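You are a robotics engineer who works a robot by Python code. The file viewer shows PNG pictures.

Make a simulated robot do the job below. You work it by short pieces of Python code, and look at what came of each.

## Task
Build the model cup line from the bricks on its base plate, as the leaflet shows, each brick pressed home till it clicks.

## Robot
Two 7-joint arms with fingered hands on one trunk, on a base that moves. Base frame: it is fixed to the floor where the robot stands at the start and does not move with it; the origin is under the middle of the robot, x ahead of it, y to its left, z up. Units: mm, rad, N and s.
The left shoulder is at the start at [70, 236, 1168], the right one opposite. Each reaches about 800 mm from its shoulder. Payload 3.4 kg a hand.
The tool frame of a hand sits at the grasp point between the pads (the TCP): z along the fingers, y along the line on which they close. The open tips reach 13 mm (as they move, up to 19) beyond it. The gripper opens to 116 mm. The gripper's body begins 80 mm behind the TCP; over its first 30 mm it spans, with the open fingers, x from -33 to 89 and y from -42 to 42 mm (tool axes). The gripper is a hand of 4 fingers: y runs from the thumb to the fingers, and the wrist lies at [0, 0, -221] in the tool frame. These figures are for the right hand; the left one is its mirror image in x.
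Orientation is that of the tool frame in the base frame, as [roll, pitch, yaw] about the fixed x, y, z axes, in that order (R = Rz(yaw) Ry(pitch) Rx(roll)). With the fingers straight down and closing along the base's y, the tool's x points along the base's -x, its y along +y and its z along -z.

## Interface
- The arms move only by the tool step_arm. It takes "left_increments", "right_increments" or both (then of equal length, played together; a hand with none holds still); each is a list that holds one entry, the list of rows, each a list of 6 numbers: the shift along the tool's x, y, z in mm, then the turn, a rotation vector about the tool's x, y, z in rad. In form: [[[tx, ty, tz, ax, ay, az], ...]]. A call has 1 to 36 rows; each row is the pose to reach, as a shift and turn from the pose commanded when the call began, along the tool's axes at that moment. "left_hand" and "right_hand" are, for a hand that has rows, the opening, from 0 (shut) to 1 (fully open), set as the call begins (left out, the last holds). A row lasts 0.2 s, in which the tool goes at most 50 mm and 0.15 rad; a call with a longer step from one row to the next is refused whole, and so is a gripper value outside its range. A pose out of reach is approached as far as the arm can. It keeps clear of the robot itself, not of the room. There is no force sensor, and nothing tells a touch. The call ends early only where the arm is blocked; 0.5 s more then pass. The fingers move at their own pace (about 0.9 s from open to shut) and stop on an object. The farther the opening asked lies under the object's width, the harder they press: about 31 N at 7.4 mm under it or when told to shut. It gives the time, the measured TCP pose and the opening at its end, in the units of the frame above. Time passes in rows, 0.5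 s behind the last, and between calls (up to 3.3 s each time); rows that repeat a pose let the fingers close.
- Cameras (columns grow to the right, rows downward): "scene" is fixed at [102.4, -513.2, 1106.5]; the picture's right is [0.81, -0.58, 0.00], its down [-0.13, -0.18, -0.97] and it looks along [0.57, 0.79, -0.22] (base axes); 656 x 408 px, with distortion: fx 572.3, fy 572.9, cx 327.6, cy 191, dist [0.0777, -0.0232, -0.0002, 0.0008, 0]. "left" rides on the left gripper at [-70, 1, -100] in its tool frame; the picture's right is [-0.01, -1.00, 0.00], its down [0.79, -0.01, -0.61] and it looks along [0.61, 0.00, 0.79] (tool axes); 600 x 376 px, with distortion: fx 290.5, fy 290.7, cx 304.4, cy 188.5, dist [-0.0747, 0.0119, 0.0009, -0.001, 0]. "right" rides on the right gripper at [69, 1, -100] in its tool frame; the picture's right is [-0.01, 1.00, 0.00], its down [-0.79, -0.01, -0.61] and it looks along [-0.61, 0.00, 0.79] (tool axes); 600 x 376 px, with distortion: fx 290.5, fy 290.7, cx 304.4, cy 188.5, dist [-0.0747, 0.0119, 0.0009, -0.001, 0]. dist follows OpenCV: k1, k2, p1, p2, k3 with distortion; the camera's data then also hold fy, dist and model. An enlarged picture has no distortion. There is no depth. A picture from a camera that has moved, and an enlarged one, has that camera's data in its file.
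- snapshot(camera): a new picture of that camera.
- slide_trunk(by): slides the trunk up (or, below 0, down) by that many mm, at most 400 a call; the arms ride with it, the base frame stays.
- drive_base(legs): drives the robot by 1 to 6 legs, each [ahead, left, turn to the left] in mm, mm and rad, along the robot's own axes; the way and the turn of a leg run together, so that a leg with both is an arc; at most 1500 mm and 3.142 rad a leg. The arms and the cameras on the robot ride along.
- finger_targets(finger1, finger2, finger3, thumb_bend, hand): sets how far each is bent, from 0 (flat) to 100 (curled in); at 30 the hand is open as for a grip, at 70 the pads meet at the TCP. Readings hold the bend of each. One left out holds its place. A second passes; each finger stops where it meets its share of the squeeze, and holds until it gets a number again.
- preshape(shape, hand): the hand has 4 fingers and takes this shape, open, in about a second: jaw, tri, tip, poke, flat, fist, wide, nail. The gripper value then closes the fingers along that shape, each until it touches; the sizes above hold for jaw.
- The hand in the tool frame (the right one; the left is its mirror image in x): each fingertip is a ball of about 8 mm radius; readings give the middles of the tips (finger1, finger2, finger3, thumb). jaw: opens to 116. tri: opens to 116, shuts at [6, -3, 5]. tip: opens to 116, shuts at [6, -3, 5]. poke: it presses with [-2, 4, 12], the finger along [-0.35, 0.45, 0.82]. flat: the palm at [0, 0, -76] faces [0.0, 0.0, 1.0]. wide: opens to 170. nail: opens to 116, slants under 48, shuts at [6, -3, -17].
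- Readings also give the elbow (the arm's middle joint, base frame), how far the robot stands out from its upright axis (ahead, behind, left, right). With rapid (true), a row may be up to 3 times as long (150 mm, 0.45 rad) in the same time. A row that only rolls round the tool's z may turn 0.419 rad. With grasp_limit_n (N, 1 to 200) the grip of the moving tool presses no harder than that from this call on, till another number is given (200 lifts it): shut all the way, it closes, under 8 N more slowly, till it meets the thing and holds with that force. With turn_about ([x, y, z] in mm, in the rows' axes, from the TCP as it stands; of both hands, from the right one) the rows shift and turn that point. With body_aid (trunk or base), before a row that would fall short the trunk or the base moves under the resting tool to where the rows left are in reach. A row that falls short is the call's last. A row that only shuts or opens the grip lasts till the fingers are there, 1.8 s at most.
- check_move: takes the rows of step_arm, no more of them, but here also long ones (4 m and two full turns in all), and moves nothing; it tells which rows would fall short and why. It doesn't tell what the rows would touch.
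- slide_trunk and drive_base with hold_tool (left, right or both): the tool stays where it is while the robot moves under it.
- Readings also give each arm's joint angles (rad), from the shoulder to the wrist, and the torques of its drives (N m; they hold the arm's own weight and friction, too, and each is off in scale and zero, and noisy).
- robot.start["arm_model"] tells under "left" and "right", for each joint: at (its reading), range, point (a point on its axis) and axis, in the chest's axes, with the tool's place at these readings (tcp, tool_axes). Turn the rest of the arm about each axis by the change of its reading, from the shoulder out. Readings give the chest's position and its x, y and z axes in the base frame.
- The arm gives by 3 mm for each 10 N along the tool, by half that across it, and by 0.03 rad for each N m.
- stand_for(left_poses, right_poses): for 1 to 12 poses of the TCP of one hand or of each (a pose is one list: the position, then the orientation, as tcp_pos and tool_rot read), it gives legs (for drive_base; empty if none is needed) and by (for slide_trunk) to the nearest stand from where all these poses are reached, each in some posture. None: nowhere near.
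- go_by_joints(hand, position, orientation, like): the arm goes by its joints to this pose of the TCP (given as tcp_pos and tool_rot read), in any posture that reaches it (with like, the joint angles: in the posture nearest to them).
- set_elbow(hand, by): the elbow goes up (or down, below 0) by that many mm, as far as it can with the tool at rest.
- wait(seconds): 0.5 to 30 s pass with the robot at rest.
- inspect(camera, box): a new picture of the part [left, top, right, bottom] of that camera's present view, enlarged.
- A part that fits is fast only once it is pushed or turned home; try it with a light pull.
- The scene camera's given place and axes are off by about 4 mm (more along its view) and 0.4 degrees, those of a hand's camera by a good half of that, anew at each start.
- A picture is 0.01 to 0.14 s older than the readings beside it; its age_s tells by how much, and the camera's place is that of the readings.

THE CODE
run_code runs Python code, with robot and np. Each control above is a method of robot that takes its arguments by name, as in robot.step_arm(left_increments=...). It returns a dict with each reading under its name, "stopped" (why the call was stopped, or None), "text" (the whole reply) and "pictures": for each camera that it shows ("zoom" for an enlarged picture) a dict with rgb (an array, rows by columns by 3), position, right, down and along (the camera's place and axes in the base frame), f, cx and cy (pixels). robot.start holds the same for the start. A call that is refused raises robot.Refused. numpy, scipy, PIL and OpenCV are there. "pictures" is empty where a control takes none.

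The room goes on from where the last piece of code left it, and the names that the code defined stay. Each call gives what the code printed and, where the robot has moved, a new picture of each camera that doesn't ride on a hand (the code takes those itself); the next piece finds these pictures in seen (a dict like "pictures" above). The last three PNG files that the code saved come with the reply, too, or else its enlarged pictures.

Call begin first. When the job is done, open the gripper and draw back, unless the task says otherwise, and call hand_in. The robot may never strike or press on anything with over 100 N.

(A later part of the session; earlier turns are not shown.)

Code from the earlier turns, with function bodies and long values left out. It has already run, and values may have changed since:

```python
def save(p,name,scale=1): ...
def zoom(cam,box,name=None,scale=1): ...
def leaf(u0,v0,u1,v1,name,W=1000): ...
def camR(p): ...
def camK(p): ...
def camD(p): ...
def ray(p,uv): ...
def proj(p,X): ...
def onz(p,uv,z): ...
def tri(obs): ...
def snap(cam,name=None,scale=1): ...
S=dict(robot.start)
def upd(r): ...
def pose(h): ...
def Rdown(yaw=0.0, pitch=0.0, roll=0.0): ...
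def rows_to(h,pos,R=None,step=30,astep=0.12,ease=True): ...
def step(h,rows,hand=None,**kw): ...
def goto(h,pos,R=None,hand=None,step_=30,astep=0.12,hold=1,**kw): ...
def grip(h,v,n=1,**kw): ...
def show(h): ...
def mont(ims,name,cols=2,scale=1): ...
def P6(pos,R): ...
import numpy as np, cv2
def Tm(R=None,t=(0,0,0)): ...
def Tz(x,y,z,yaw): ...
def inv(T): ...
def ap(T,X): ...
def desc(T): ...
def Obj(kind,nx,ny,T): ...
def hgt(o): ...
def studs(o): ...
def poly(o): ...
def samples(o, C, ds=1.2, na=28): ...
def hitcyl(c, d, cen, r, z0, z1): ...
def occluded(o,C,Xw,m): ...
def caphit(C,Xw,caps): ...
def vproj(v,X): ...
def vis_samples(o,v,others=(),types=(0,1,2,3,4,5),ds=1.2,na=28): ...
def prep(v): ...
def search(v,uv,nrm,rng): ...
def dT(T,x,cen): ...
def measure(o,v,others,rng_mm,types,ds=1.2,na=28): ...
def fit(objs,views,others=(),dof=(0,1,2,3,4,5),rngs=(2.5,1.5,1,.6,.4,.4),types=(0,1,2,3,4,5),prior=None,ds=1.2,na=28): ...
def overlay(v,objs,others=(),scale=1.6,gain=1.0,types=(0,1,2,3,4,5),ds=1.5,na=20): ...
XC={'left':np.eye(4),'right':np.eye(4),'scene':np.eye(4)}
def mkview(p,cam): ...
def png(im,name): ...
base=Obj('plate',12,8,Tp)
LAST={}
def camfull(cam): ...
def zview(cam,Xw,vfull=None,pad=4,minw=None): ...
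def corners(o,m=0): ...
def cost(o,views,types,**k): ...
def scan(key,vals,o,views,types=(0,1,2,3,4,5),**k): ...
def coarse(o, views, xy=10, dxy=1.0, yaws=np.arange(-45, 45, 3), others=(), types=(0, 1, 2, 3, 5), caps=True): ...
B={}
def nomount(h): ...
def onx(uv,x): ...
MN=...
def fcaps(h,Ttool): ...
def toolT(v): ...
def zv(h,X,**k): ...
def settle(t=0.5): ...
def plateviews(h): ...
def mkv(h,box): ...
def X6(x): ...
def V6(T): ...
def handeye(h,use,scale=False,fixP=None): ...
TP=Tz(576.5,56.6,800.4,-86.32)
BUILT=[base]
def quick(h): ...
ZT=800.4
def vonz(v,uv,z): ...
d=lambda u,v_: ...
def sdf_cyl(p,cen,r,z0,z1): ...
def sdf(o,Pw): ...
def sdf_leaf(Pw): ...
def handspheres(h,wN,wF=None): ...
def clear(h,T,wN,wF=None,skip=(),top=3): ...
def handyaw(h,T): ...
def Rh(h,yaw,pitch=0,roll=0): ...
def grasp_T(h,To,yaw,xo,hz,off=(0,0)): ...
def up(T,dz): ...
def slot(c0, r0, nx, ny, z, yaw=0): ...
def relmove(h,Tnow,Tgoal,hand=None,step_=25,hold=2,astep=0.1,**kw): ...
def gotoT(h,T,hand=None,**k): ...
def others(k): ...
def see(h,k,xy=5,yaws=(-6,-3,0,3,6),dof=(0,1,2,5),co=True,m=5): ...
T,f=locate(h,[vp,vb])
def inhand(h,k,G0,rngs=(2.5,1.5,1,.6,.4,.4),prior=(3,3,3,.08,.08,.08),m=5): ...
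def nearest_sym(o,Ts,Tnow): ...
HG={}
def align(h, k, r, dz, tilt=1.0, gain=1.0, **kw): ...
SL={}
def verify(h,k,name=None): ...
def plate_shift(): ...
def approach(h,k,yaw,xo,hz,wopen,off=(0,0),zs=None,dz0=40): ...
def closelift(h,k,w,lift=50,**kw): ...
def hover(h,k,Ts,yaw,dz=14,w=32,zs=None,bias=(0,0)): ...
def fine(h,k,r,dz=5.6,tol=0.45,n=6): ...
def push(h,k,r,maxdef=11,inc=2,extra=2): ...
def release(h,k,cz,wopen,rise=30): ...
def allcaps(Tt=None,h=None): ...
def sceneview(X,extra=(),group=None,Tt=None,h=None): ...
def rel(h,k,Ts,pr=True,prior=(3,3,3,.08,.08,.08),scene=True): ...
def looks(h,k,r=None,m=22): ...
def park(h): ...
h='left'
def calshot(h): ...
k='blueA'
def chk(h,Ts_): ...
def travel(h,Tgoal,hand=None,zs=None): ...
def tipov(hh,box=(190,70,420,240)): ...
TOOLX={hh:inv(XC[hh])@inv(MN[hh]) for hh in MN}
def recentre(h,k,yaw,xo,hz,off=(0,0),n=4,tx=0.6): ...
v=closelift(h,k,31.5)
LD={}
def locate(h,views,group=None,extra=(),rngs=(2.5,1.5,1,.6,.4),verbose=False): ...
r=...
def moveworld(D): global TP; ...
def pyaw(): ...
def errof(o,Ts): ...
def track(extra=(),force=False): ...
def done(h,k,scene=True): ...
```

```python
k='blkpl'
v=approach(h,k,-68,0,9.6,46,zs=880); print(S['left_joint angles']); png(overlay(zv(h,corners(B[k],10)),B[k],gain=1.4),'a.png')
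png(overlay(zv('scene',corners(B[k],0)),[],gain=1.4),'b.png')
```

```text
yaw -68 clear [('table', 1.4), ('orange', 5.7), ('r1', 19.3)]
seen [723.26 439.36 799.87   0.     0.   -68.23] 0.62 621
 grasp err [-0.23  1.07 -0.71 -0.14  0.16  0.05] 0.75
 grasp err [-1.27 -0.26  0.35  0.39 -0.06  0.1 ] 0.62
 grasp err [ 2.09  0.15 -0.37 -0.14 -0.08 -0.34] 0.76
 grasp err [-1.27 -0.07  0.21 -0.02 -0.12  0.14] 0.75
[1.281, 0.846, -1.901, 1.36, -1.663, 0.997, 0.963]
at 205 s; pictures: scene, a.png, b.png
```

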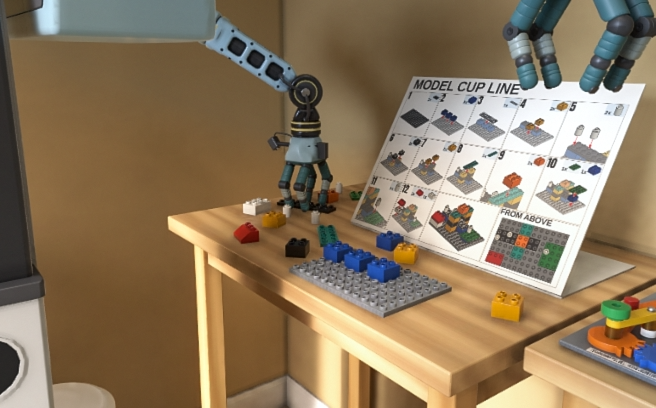

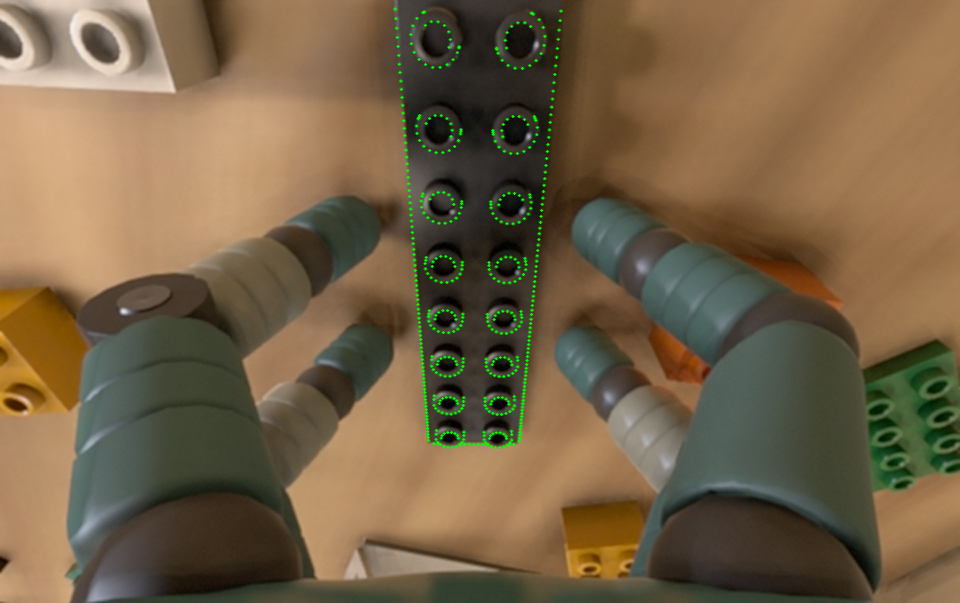

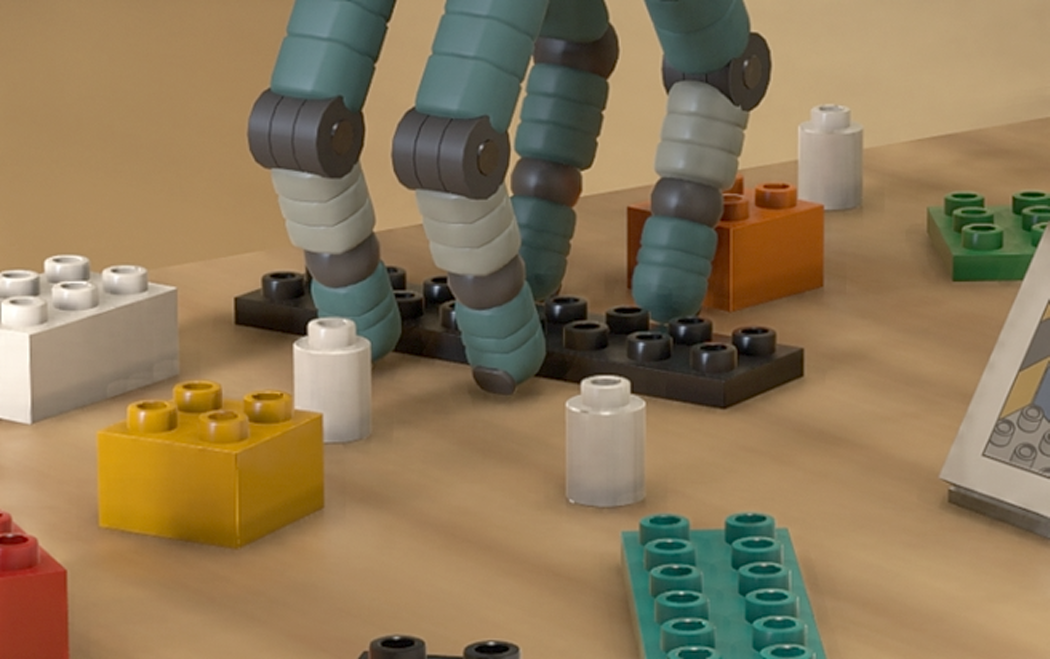

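```python
grip(h,37/116); step(h,[[0,0,1.6,0,0,0]]*2)
v,f=see(h,k,xy=2,yaws=(-1,0,1)); HG[k]=inv(toolT(v))@B[k]['T']; print(desc(HG[k]),S['left_fingertips'])
grip(h,18/116,n=2); show(h)
G,v,f=inhand(h,k,HG[k]); print('closed',desc(G),f['inl'])
step(h,[[0,0,-z,0,0,0] for z in(2,5,9,14,14)]); 
G,v,f=inhand(h,k,G); print('lifted',desc(G),f['inl']); HG[k]=G
settle(2);G,v,f=inhand(h,k,G); print('later',desc(G),f['inl']); HG[k]=G
png(overlay(v,B[k],gain=1.4),'a.png');png(overlay(zv('scene',corners(B[k],0)),[],gain=1.4),'b.png')
```

```text
[ -1.2   -0.2   13.47 179.86  -0.12   1.37] [[-19.3, 26.9, 5.2], [18.5, 27.2, 4.1], [18.9, -26.5, 5.4], [-18.8, -26.0, 5.0]]
left [724.8, 436.3, 814.6] [-3.142, -0.001, -1.182] w 26.3 bend [62.0, 62.0, 62.0, 61.0] tips [[-19.7, 20.1, 4.3], [19.5, 20.2, 3.0], [19.0, -18.8, 4.8], [-19.1, -19.5, 4.6]]
closed [  -1.3     0.1    14.43 -178.78    0.09    0.39] 0.75
lifted [  -0.97    0.31   14.7  -178.16    2.82    1.58] 0.51
later [  -0.84    0.31   15.42 -178.56    3.84    1.67] 0.44
at 211 s; pictures: scene, a.png, b.png
```

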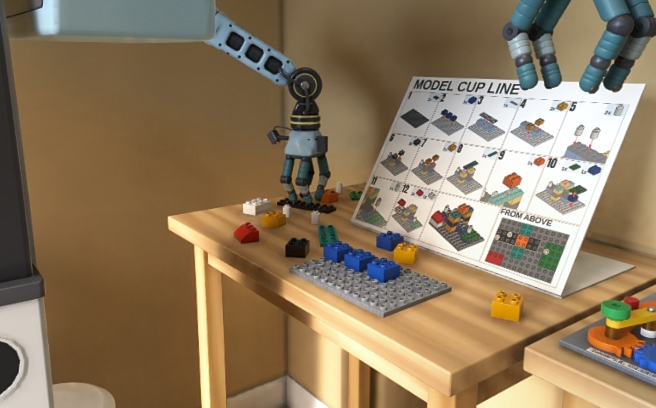

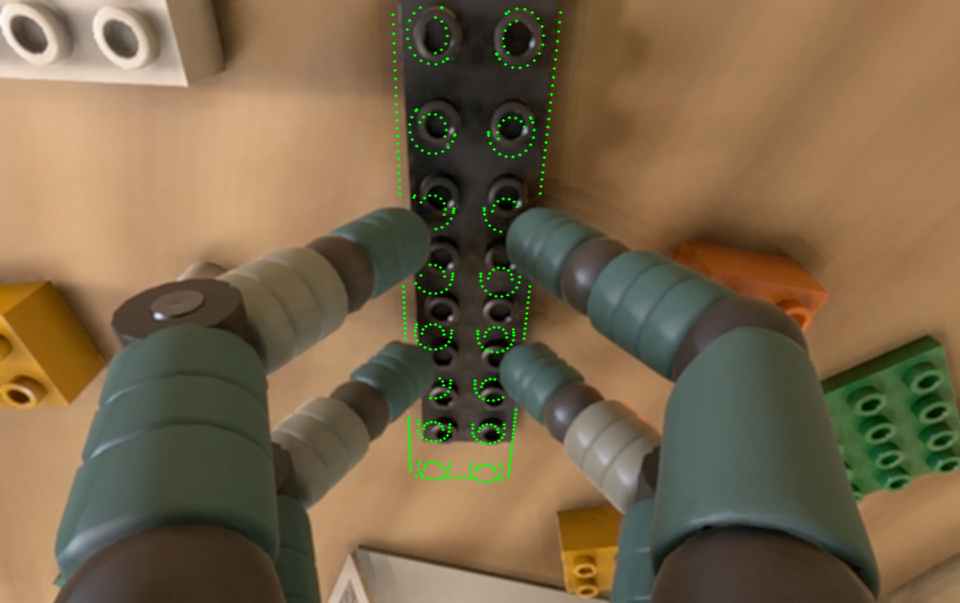

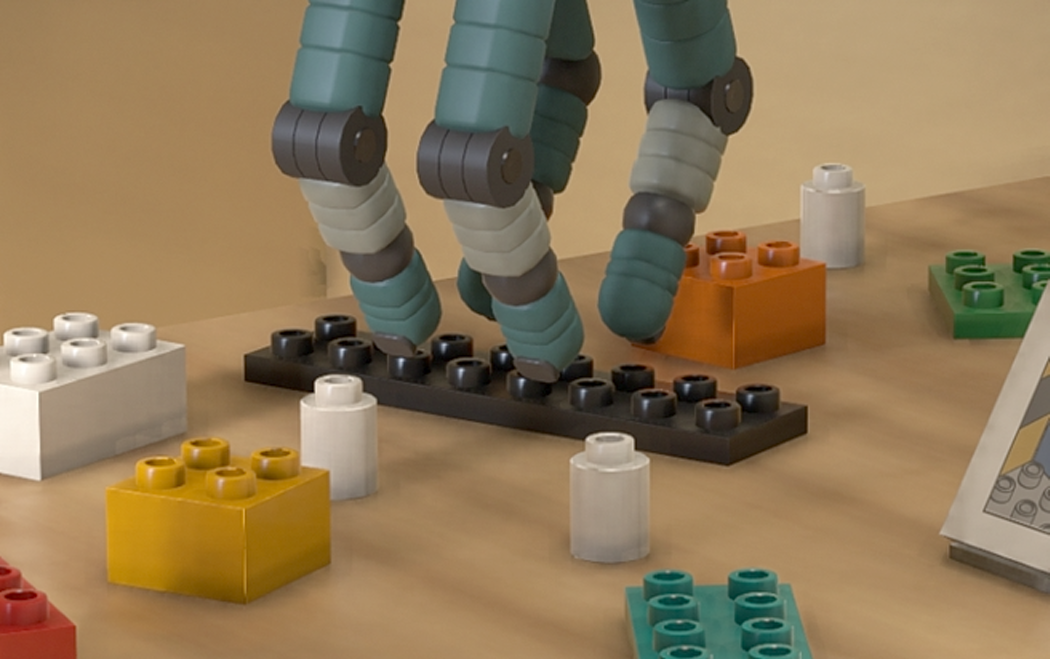

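```python
step(h,[[0,0,-z,0,0,0] for z in(15,30,45,45)])
v,f=see(h,k,xy=4) if False else (None,None)
B[k]['T']=Tz(723.5,439.3,ZT,-68.2); v,f=see(h,k,xy=4); print(desc(B[k]['T']),f['inl'])
upd(robot.preshape(shape='nail',hand=h))
for w in(50,47,44,40,36):
    grip(h,w/116); print(w,S['left_gripper_width'],S['left_fingertips'])
upd(robot.preshape(shape='nail',hand='right')); grip('right',36/116)
travel('right',Tm(Rh('right',55),[500,-150,940]),zs=940); camfull('scene')
T=Tm(pose('right')[1],pose('right')[0]); vv=zview('scene',ap(T,[[0,-40,-30],[0,40,-30],[0,0,0]])); 
im=cv2.resize(vv['im'],None,fx=1.6,fy=1.6,interpolation=cv2.INTER_CUBIC); 
for t in S['right_fingertips']:
    c=ap(T,t); p=(vproj(vv,c[None])[0]+.5)*1.6-.5; rr=8*vv['f'][0]/((c-vv['T'][:3,3])@vv['T'][:3,2])*1.6; cv2.circle(im,(int(p[0]),int(p[1])),int(rr),(0,255,0),1)
png((255*(im/255.)**.7).astype(np.uint8),'a.png'); show('right')
```

```text
[723.51 438.91 800.03   0.     0.   -68.43] 0.61
50 50.6 [[-18.8, 30.0, -12.2], [19.1, 29.6, -12.5], [18.7, -29.7, -12.2], [-19.3, -29.7, -11.8]]
47 45.5 [[-18.5, 25.9, -14.3], [19.7, 25.5, -13.8], [18.8, -25.6, -13.6], [-18.6, -27.6, -14.2]]
44 42.7 [[-18.2, 26.8, -14.8], [20.1, 26.9, -15.2], [19.3, -27.1, -14.8], [-18.7, -26.9, -15.0]]
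40 39.6 [[-18.9, 26.6, -15.2], [19.0, 25.9, -15.7], [19.4, -26.1, -15.3], [-19.0, -26.8, -15.3]]
36 36.0 [[-19.1, 24.9, -17.0], [19.3, 25.1, -16.7], [20.0, -25.1, -16.5], [-19.0, -26.8, -15.3]]
right hand would fall short: row 1 (row 1: joint 4 at its end (1 is at the shoulder); short by 26.0 mm and 0.14 rad; the last pose is in reach with the trunk moved by 50.0 mm; with body_aid the robot looks for a place from which the rows are in reach)
Traceback (most recent call last):
  File "code46", line 9, in <module>
    travel('right',Tm(Rh('right',55),[500,-150,940]),zs=940); camfull('scene')
    ~~~~~~^^^^^^^^^^^^^^^^^^^^^^^^^^^^^^^^^^^^^^^^^^^^^^^^^^
  File "code38", line 9, in travel
    if 'every row' not in t: print(t); raise RuntimeError('not in reach')
                                       ^^^^^^^^^^^^^^^^^^^^^^^^^^^^^^^^^^
RuntimeError: not in reach
at 221 s; pictures: scene, 838_zoom.png
```

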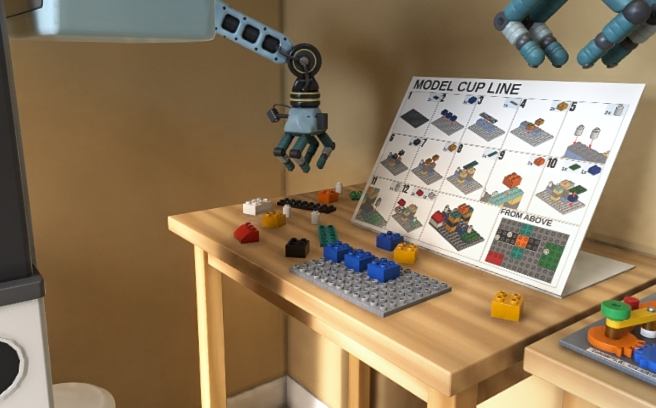

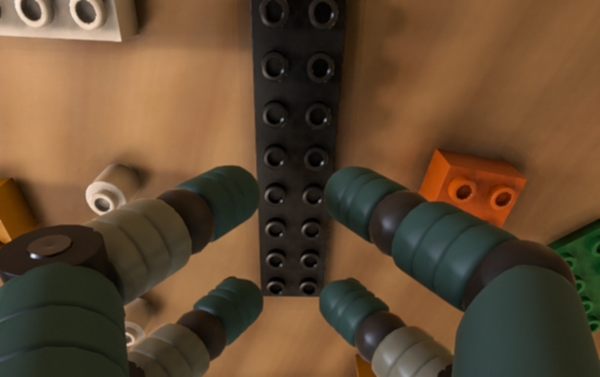

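```python
travel('right',Tm(Rh('right',38),[590,-170,935]),zs=935); ims=[]
def sideview(hh):
    camfull('scene'); T=Tm(pose(hh)[1],pose(hh)[0]); vv=zview('scene',ap(T,[[0,-40,-30],[0,40,-30],[0,0,10]])); s=1.2
    im=cv2.resize(vv['im'],None,fx=s,fy=s,interpolation=cv2.INTER_CUBIC); im=(255*(im/255.)**.7).astype(np.uint8)
    for t in S[hh+'_fingertips']:
        if t[0]<0: continue
        c=ap(T,t); p=(vproj(vv,c[None])[0]+.5)*s-.5; rr=8*vv['f'][0]/((c-vv['T'][:3,3])@vv['T'][:3,2])*s; cv2.circle(im,(int(p[0]),int(p[1])),int(rr),(0,255,0),1)
    return im
for w in(46,38,30):
    grip('right',w/116); ims.append(sideview('right')); print(w,S['right_gripper_width'],S['right_fingertips'])
upd(robot.preshape(shape='jaw',hand='right')); grip('right',32/116); ims.append(sideview('right'))
mont(ims,'a.png')
```

```text
46 46.2 [[19.1, 28.2, -13.7], [-19.2, 28.0, -13.2], [-19.2, -28.1, -14.1], [18.4, -28.2, -14.2]]
38 37.0 [[19.4, 25.0, -16.6], [-19.1, 26.6, -17.1], [-19.5, -24.4, -15.9], [18.0, -25.7, -17.0]]
30 29.6 [[19.2, 23.0, -18.5], [-18.8, 24.1, -17.5], [-18.9, -23.5, -17.9], [18.5, -22.8, -17.0]]
at 229 s; pictures: scene, a.png
```

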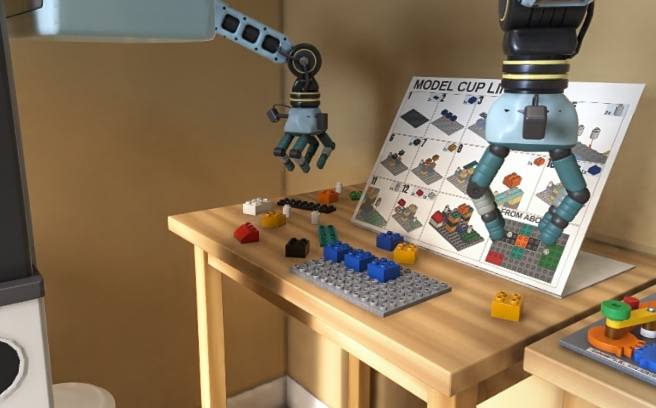

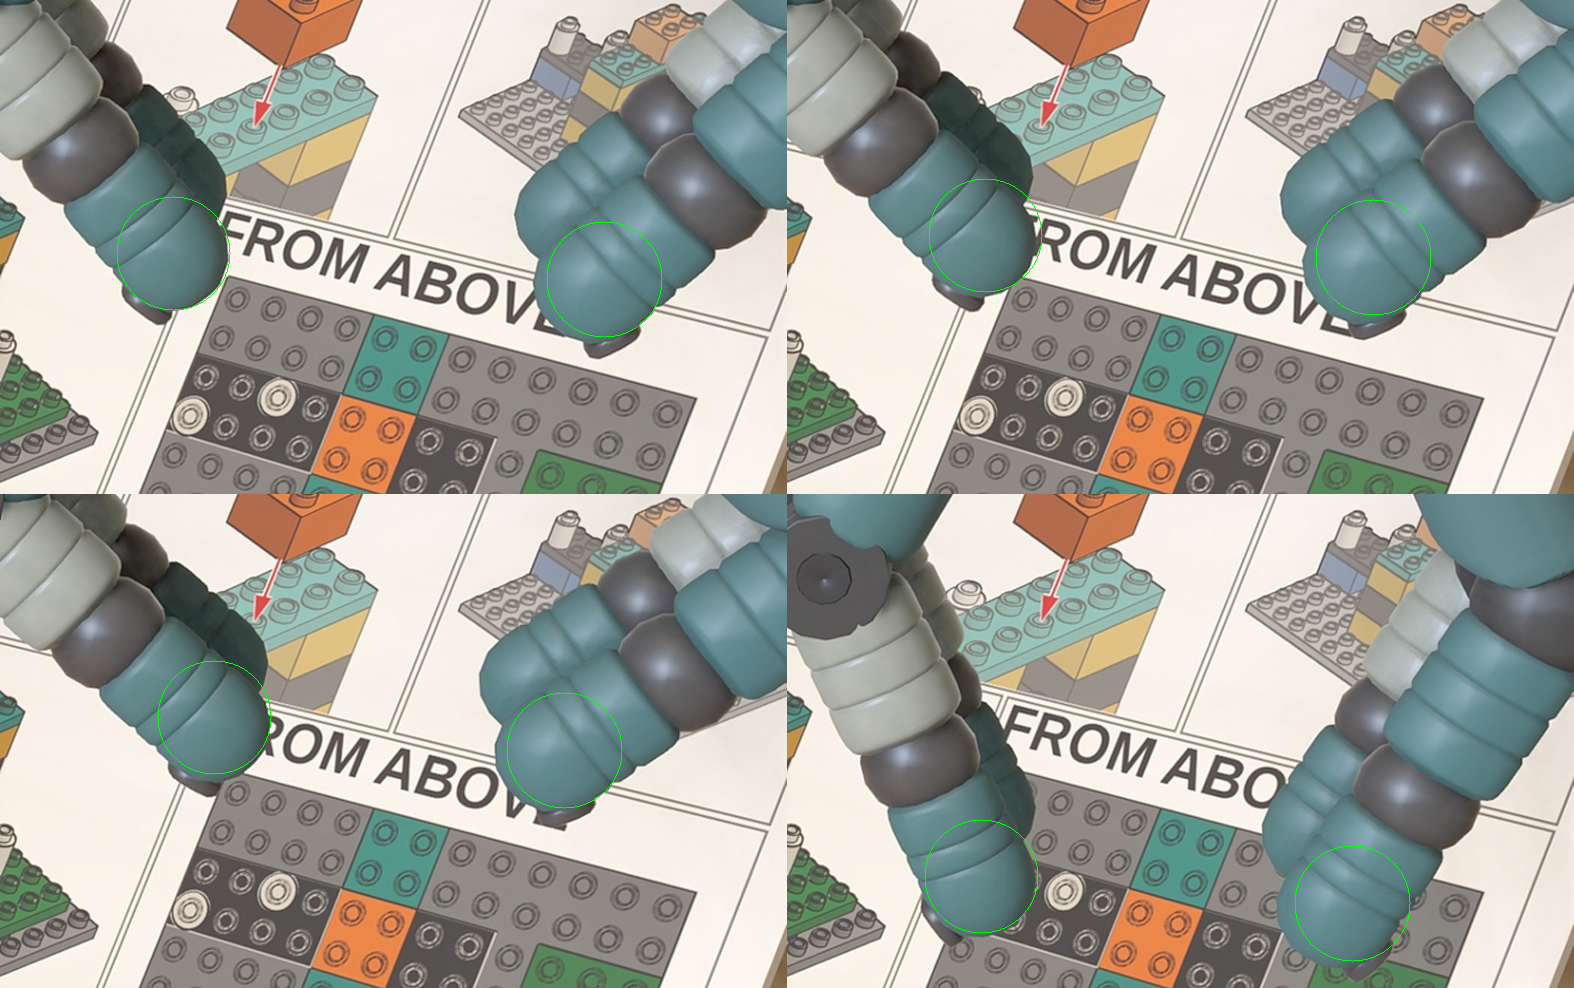

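```python
travel('right',Tm(Rh('right',0),[600,-200,1000]),zs=940)
upd(robot.preshape(shape='jaw',hand=h)); grip(h,40/116)
v,f=see(h,k,xy=4); relmove(h,toolT(v),up(grasp_T(h,B[k]['T'],-68,0,9.6),10))
v,f=see(h,k,xy=3,yaws=(-1,0,1)); relmove(h,toolT(v),grasp_T(h,B[k]['T'],-68,0,9.6),step_=8)
recentre(h,k,-68,0,9.6,tx=2)
step(h,[[0,0,1.8,0,0,0]]*2)
v,f=see(h,k,xy=2,yaws=(-1,0,1)); HG[k]=inv(toolT(v))@B[k]['T']; print(desc(HG[k]),S['left_fingertips'])
grip(h,0,n=3,grasp_limit_n=6); show(h)
G,v,f=inhand(h,k,HG[k]); print('closed',desc(G),f['inl'])
step(h,[[0,0,-z,0,0,0] for z in(3,8,14,14)]); show(h)
G,v,f=inhand(h,k,G); print('lifted',desc(G),f['inl']); HG[k]=G
settle(2);G,v,f=inhand(h,k,G); print('later',desc(G),f['inl']); HG[k]=G
png(overlay(v,B[k],gain=1.4),'a.png');png(overlay(zv('scene',corners(B[k],0)),[],gain=1.4),'b.png')
```

```text
grasp err [ 0.51  1.3   0.48  0.02 -0.08 -0.04] 0.8
 grasp err [-0.27 -0.15 -0.22 -0.05 -0.13 -0.07] 0.76
[ -0.34  -0.24  13.52 179.93  -0.12  -0.02] [[-19.1, 28.0, 5.3], [19.2, 27.1, 4.7], [18.6, -28.6, 5.3], [-19.2, -28.2, 4.9]]
left [724.0, 435.2, 815.7] [3.139, 0.0, -1.191] w 24.9 bend [62.0, 62.0, 62.0, 62.0] tips [[-19.4, 20.3, 3.9], [19.9, 19.1, 4.2], [19.0, -20.7, 3.6], [-18.5, -19.3, 4.5]]
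closed [  -0.68   -0.1    14.76 -178.82   -0.1    -1.18] 0.74
left [724.0, 436.3, 826.9] [3.139, -0.002, -1.191] w 5.0 bend [68.0, 68.0, 68.0, 68.0] tips [[-18.9, 9.8, 5.4], [18.7, 10.8, 5.5], [19.6, -10.7, 5.2], [-19.1, -11.2, 5.3]]
lifted [  -0.17    0.1    14.37 -179.67    2.31   -1.59] 0.45
later [ -0.57   0.28  14.92 179.15   4.46  -1.32] 0.45
at 242 s; pictures: scene, a.png, b.png
```

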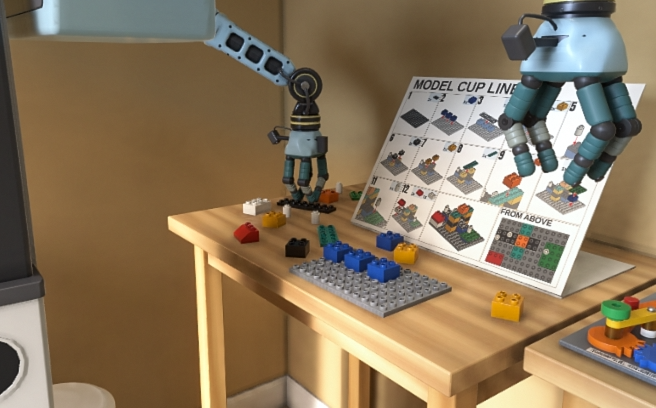

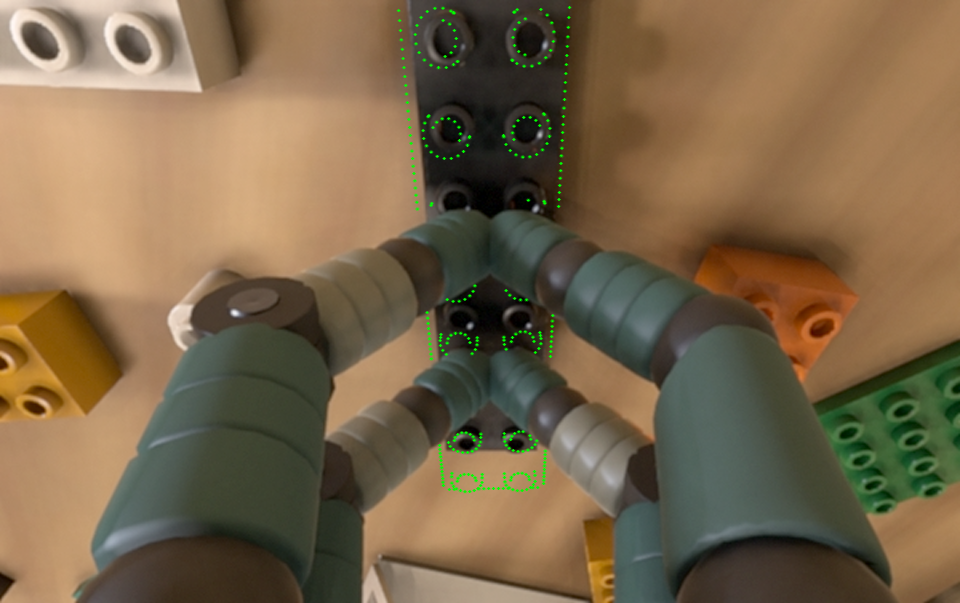

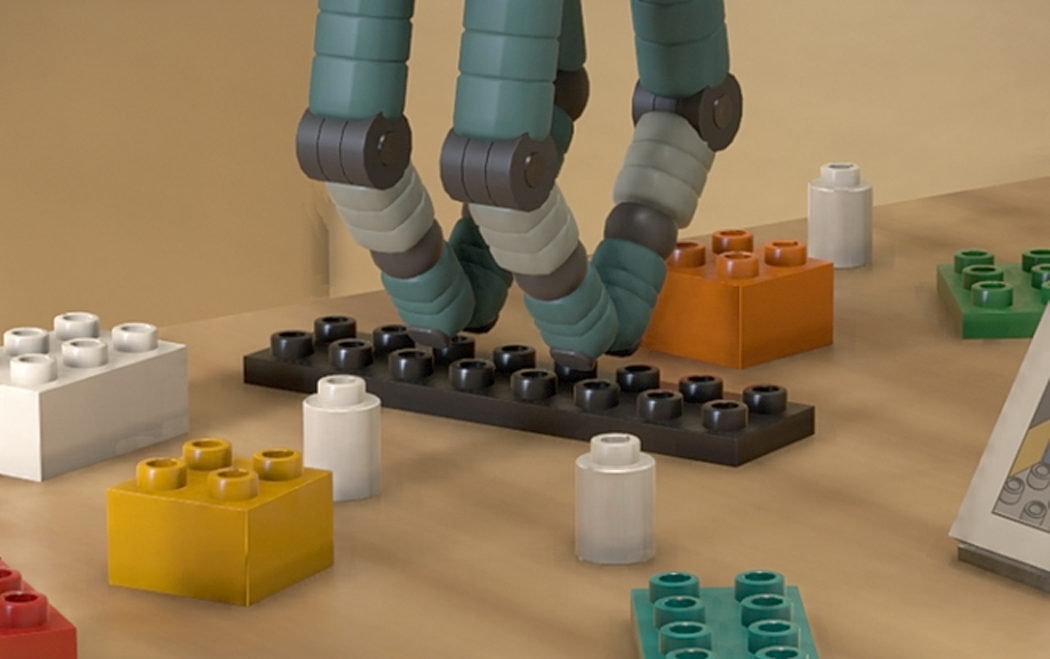

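```python
step(h,[[0,0,-z,0,0,0] for z in(15,30,45,45)])
B[k]['T']=Tz(723.5,439.3,ZT,-69); v,f=see(h,k,xy=4); print(desc(B[k]['T']),f['inl'])
for kk in('orange','r1','white','green','yelD'):
    v,f=see(h,kk,xy=7,dof=(0,1,5)); print(kk,desc(B[kk]['T']),f['inl'],f['n'])
MODE={'nail':False}
_hs=handspheres
def handspheres(h,wN,wF=None):
    sp=_hs(h,wN,wF)
    if not MODE['nail']: return sp
    out=[]
    for x in(19,-19):
        for s in(1,-1):
            a=wN*.31+14; t=np.array([x,s*a,-16]); kn=np.array([x,s*(a+41),-47]); b=np.array([x,s*28,-77])
            for f in np.linspace(0,1,10): out.append(np.r_[t+(kn-t)*f,8+3*f])
            for f in np.linspace(0,1,6): out.append(np.r_[kn+(b-kn)*f,13])
    return np.vstack([out,sp[64:]])
MODE['nail']=True
for off in(-8,0,8): print(off,clear(h,grasp_T(h,B[k]['T'],-68,0,9.5-20.6,(off,0)),40,skip=[k]))
png(overlay(LAST[h],[],scale=1.5),'a.png')
```

```text
[723.42 438.36 800.29   0.     0.   -67.76] 0.69
orange [793.68 455.5  800.4    0.     0.    12.27] 0.91 127
r1 [657.7  403.18 800.4    0.     0.     0.  ] 0.7 54
white [627.33 467.6  800.4    0.     0.    20.1 ] 0.93 126
green [878.53 434.49 800.4    0.     0.    59.36] 0.87 111
yelD [821.69 343.25 800.4    0.     0.    33.62] 0.83 52
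-8 [('orange', -1.1), ('table', 1.4), ('r1', 4.2)]
0 [('orange', -2.2), ('table', 1.4), ('r1', 6.0)]
8 [('orange', -0.6), ('table', 1.4), ('r1', 9.8)]
at 244 s; pictures: scene, a.png
```

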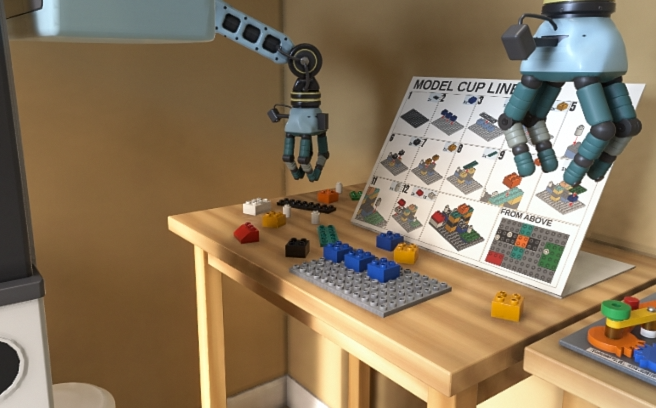

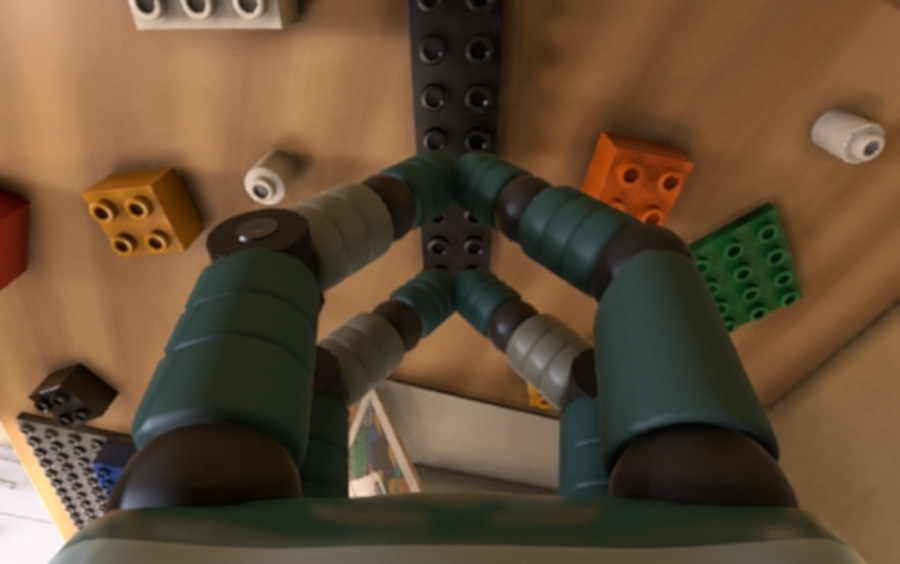

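```python
k='teal'; HZN=9.5-20.6
print(clear(h,grasp_T(h,B[k]['T'],-121,0,HZN),40,skip=[k],top=4))
Tg=grasp_T(h,B[k]['T'],-121,0,HZN); travel(h,up(Tg,75),zs=875)
upd(robot.preshape(shape='nail',hand=h)); grip(h,42/116,grasp_limit_n=5)
gotoT(h,up(Tg,35)); v,f=see(h,k,xy=7); print(desc(B[k]['T']),f['inl'])
relmove(h,toolT(v),up(grasp_T(h,B[k]['T'],-121,0,HZN),12)); v,f=see(h,k,xy=3)
relmove(h,toolT(v),up(grasp_T(h,B[k]['T'],-121,0,HZN),3),step_=6); recentre(h,k,-121,0,HZN+3,tx=2)
def endview(k,box=None):
    o=B[k]; v=zview('scene',ap(o['T'],[[0,0,10]])); im=v['im'][60:-60,130:-130]
    return (255*(cv2.resize(im,None,fx=1.8,fy=1.8,interpolation=cv2.INTER_CUBIC)/255.)**.75).astype(np.uint8)
ims=[endview(k)]
for i in range(2):
    step(h,[[0,0,2.5,0,0,0]]*2); v,f=see(h,k,xy=2,yaws=(-1,0,1)); HG[k]=inv(toolT(v))@B[k]['T']; print(desc(HG[k]),S['left_fingertips'],S['left_joint torques']); ims.append(endview(k))
mont(ims,'a.png'); png(overlay(v,B[k],gain=1.3),'b.png')
```

```text
[('table', 1.5), ('leaf', 21.4), ('blueB', 25.0), ('blkA', 35.0)]
[643.37 247.49 800.25   0.     0.    58.54] 0.87
 grasp err [-0.18  0.06  0.38 -0.15  0.27  0.01] 0.83
[  -0.53   -0.54   -5.16 -179.89   -0.22  179.93] [[-18.7, 27.1, -14.8], [19.0, 26.9, -15.3], [19.0, -26.5, -15.1], [-19.1, -26.9, -15.9]] [9.31, 0.66, 5.3, 1.17, -0.19, -0.11, 0.06]
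[  -0.53   -0.54   -5.98 -179.75   -0.17 -179.95] [[-18.7, 27.1, -14.8], [19.0, 26.9, -15.3], [19.0, -26.5, -15.1], [-19.1, -26.9, -15.9]] [7.36, -0.26, 3.92, 0.64, 0.01, -0.2, -0.01]
at 253 s; pictures: scene, a.png, b.png
```

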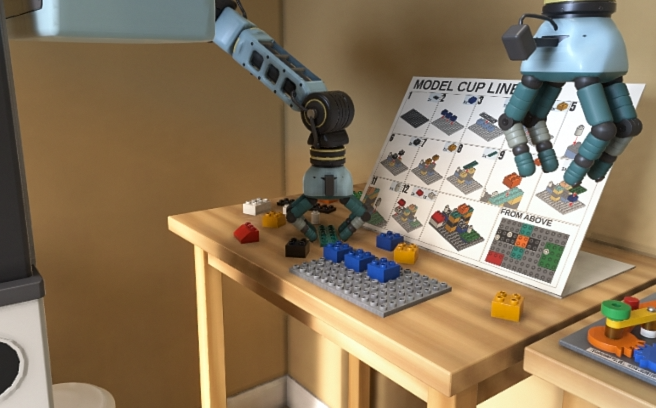

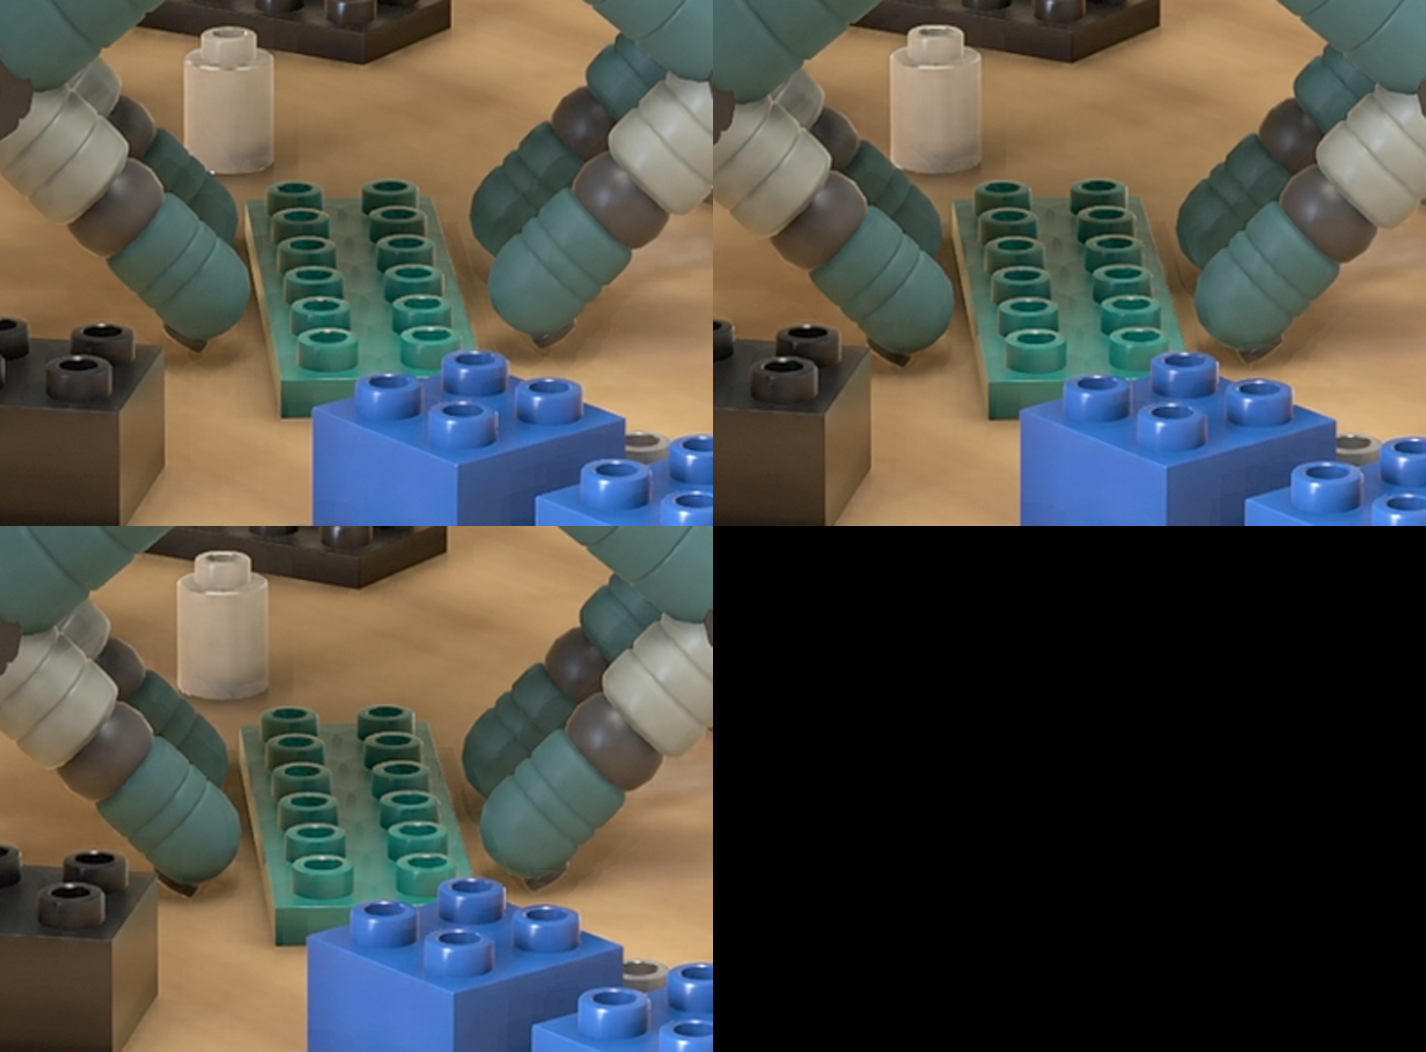

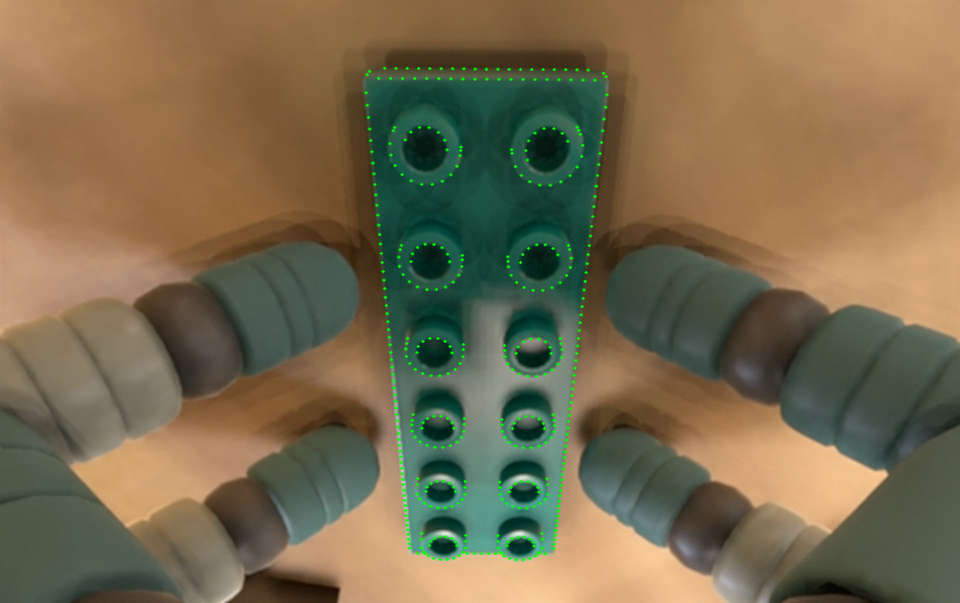

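```python
grip(h,0,n=3,grasp_limit_n=5); show(h); ims=[endview(k)]
T0=B[k]['T'].copy(); v,f=see(h,k,xy=2,yaws=(-1,0,1)); HG[k]=inv(toolT(v))@B[k]['T']; print(desc(HG[k])); png(overlay(v,B[k],gain=1.3),'b.png')
for d in(3,4,5):
    step(h,[[0,0,-d,0,0,0]]*2); show(h); B[k]['T']=T0.copy(); ims.append(endview(k))
mont(ims,'a.png')
```

```text
left [643.9, 246.0, 790.9] [-3.141, 0.004, -2.119] w 26.7 bend [66.0, 66.0, 65.0, 48.0] tips [[-18.7, 21.3, -18.0], [19.4, 20.6, -17.5], [19.3, -21.6, -17.5], [-19.1, -21.4, -18.6]]
[  -0.58   -0.12   -7.69 -179.84   -0.24  179.96]
left [643.4, 246.7, 794.6] [-3.14, 0.004, -2.119] w 22.2 bend [68.0, 68.0, 68.0, 48.0] tips [[-19.0, 18.7, -18.1], [19.1, 18.3, -18.8], [18.4, -18.1, -17.7], [-18.6, -18.1, -17.6]]
left [644.5, 244.7, 798.8] [-3.14, 0.004, -2.119] w 21.9 bend [68.0, 68.0, 68.0, 48.0] tips [[-19.0, 18.7, -18.1], [18.7, 18.0, -17.5], [18.4, -18.1, -17.7], [-18.6, -18.1, -17.6]]
left [643.0, 245.2, 804.6] [-3.14, 0.004, -2.119] w 21.9 bend [68.0, 68.0, 68.0, 48.0] tips [[-19.0, 18.7, -18.1], [18.7, 18.0, -17.5], [18.4, -18.1, -17.7], [-18.6, -18.1, -17.6]]
at 257 s; pictures: scene, b.png, a.png
```

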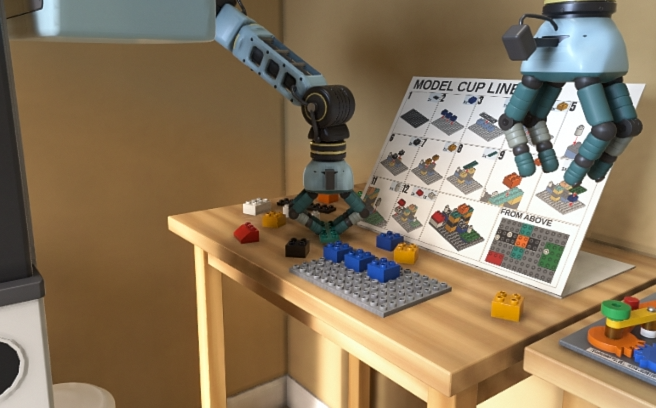

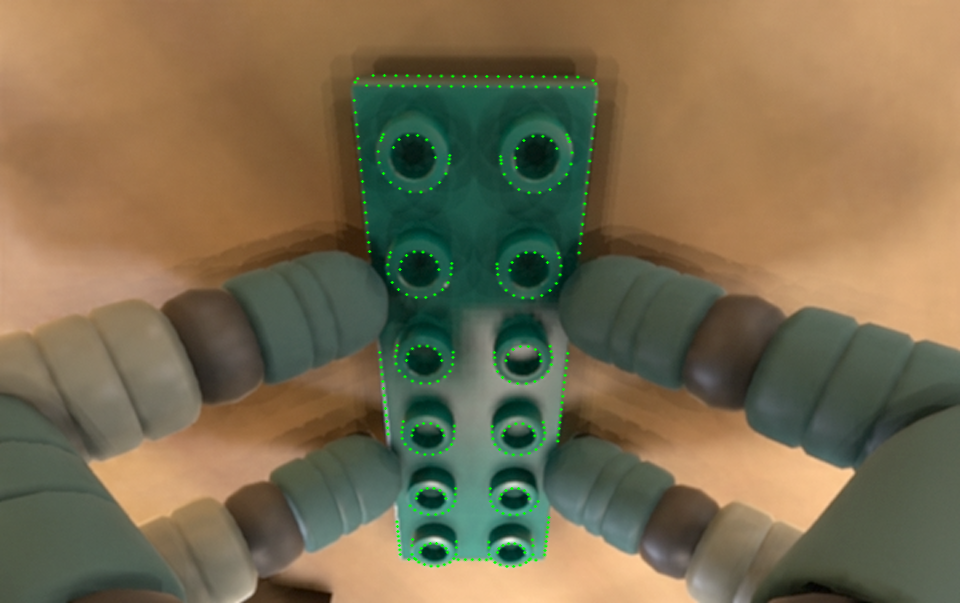

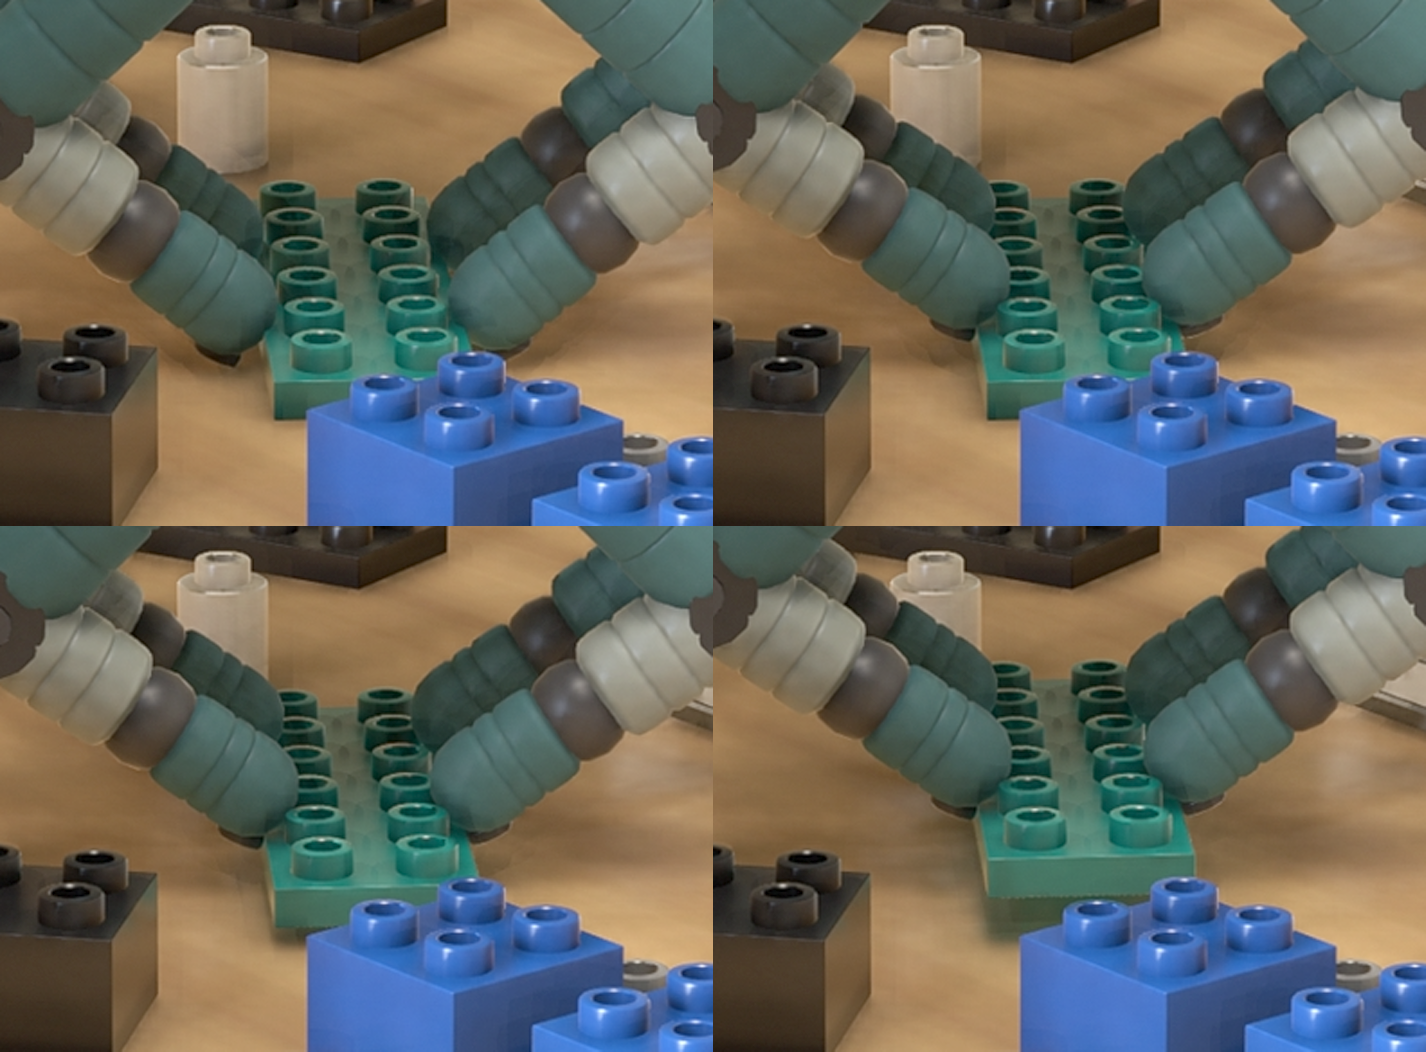

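```python
G=up(HG[k],4.5)
G,v,f=inhand(h,k,G); print('lifted',desc(G),f['inl'])
settle(4); G,v,f=inhand(h,k,G); print('later',desc(G),f['inl']); show(h)
step(h,[[0,3,0,0,0,0],[0,-3,0,0,0,0],[0,0,0,0,0,0],[0,0,0,0,0,0]]); G,v,f=inhand(h,k,G); print('shaken',desc(G),f['inl'],desc(B[k]['T'])); HG[k]=G; Gteal=G.copy()
png(overlay(v,B[k],gain=1.3),'a.png')
dz=B[k]['T'][2,3]-ZT; step(h,[[0,0,dz*.5,0,0,0],[0,0,dz+.3,0,0,0],[0,0,dz+.3,0,0,0]])
grip(h,42/116,n=3); step(h,[[0,0,-z,0,0,0] for z in(5,15,30,45,45)])
B[k]['T']=T0.copy(); v,f=see(h,k,xy=5); print(desc(B[k]['T']),f['inl'])
```

```text
lifted [ -0.91  -0.04  -3.42 179.08  -0.73 179.85] 0.64
later [ -0.95  -0.12  -3.46 179.19  -0.59 179.87] 0.67
left [643.2, 245.3, 804.7] [-3.141, 0.004, -2.119] w 21.9 bend [68.0, 68.0, 68.0, 48.0] tips [[-19.0, 18.7, -18.1], [18.7, 18.0, -17.5], [18.4, -18.1, -17.7], [-18.6, -18.1, -17.6]]
shaken [ -0.94  -0.07  -3.39 179.38  -0.65 179.92] 0.64 [642.87 245.91 806.98  -0.74   0.38  58.61]
[643.26 246.65 799.7    0.     0.    58.53] 0.9
at 265 s; pictures: scene, a.png
```

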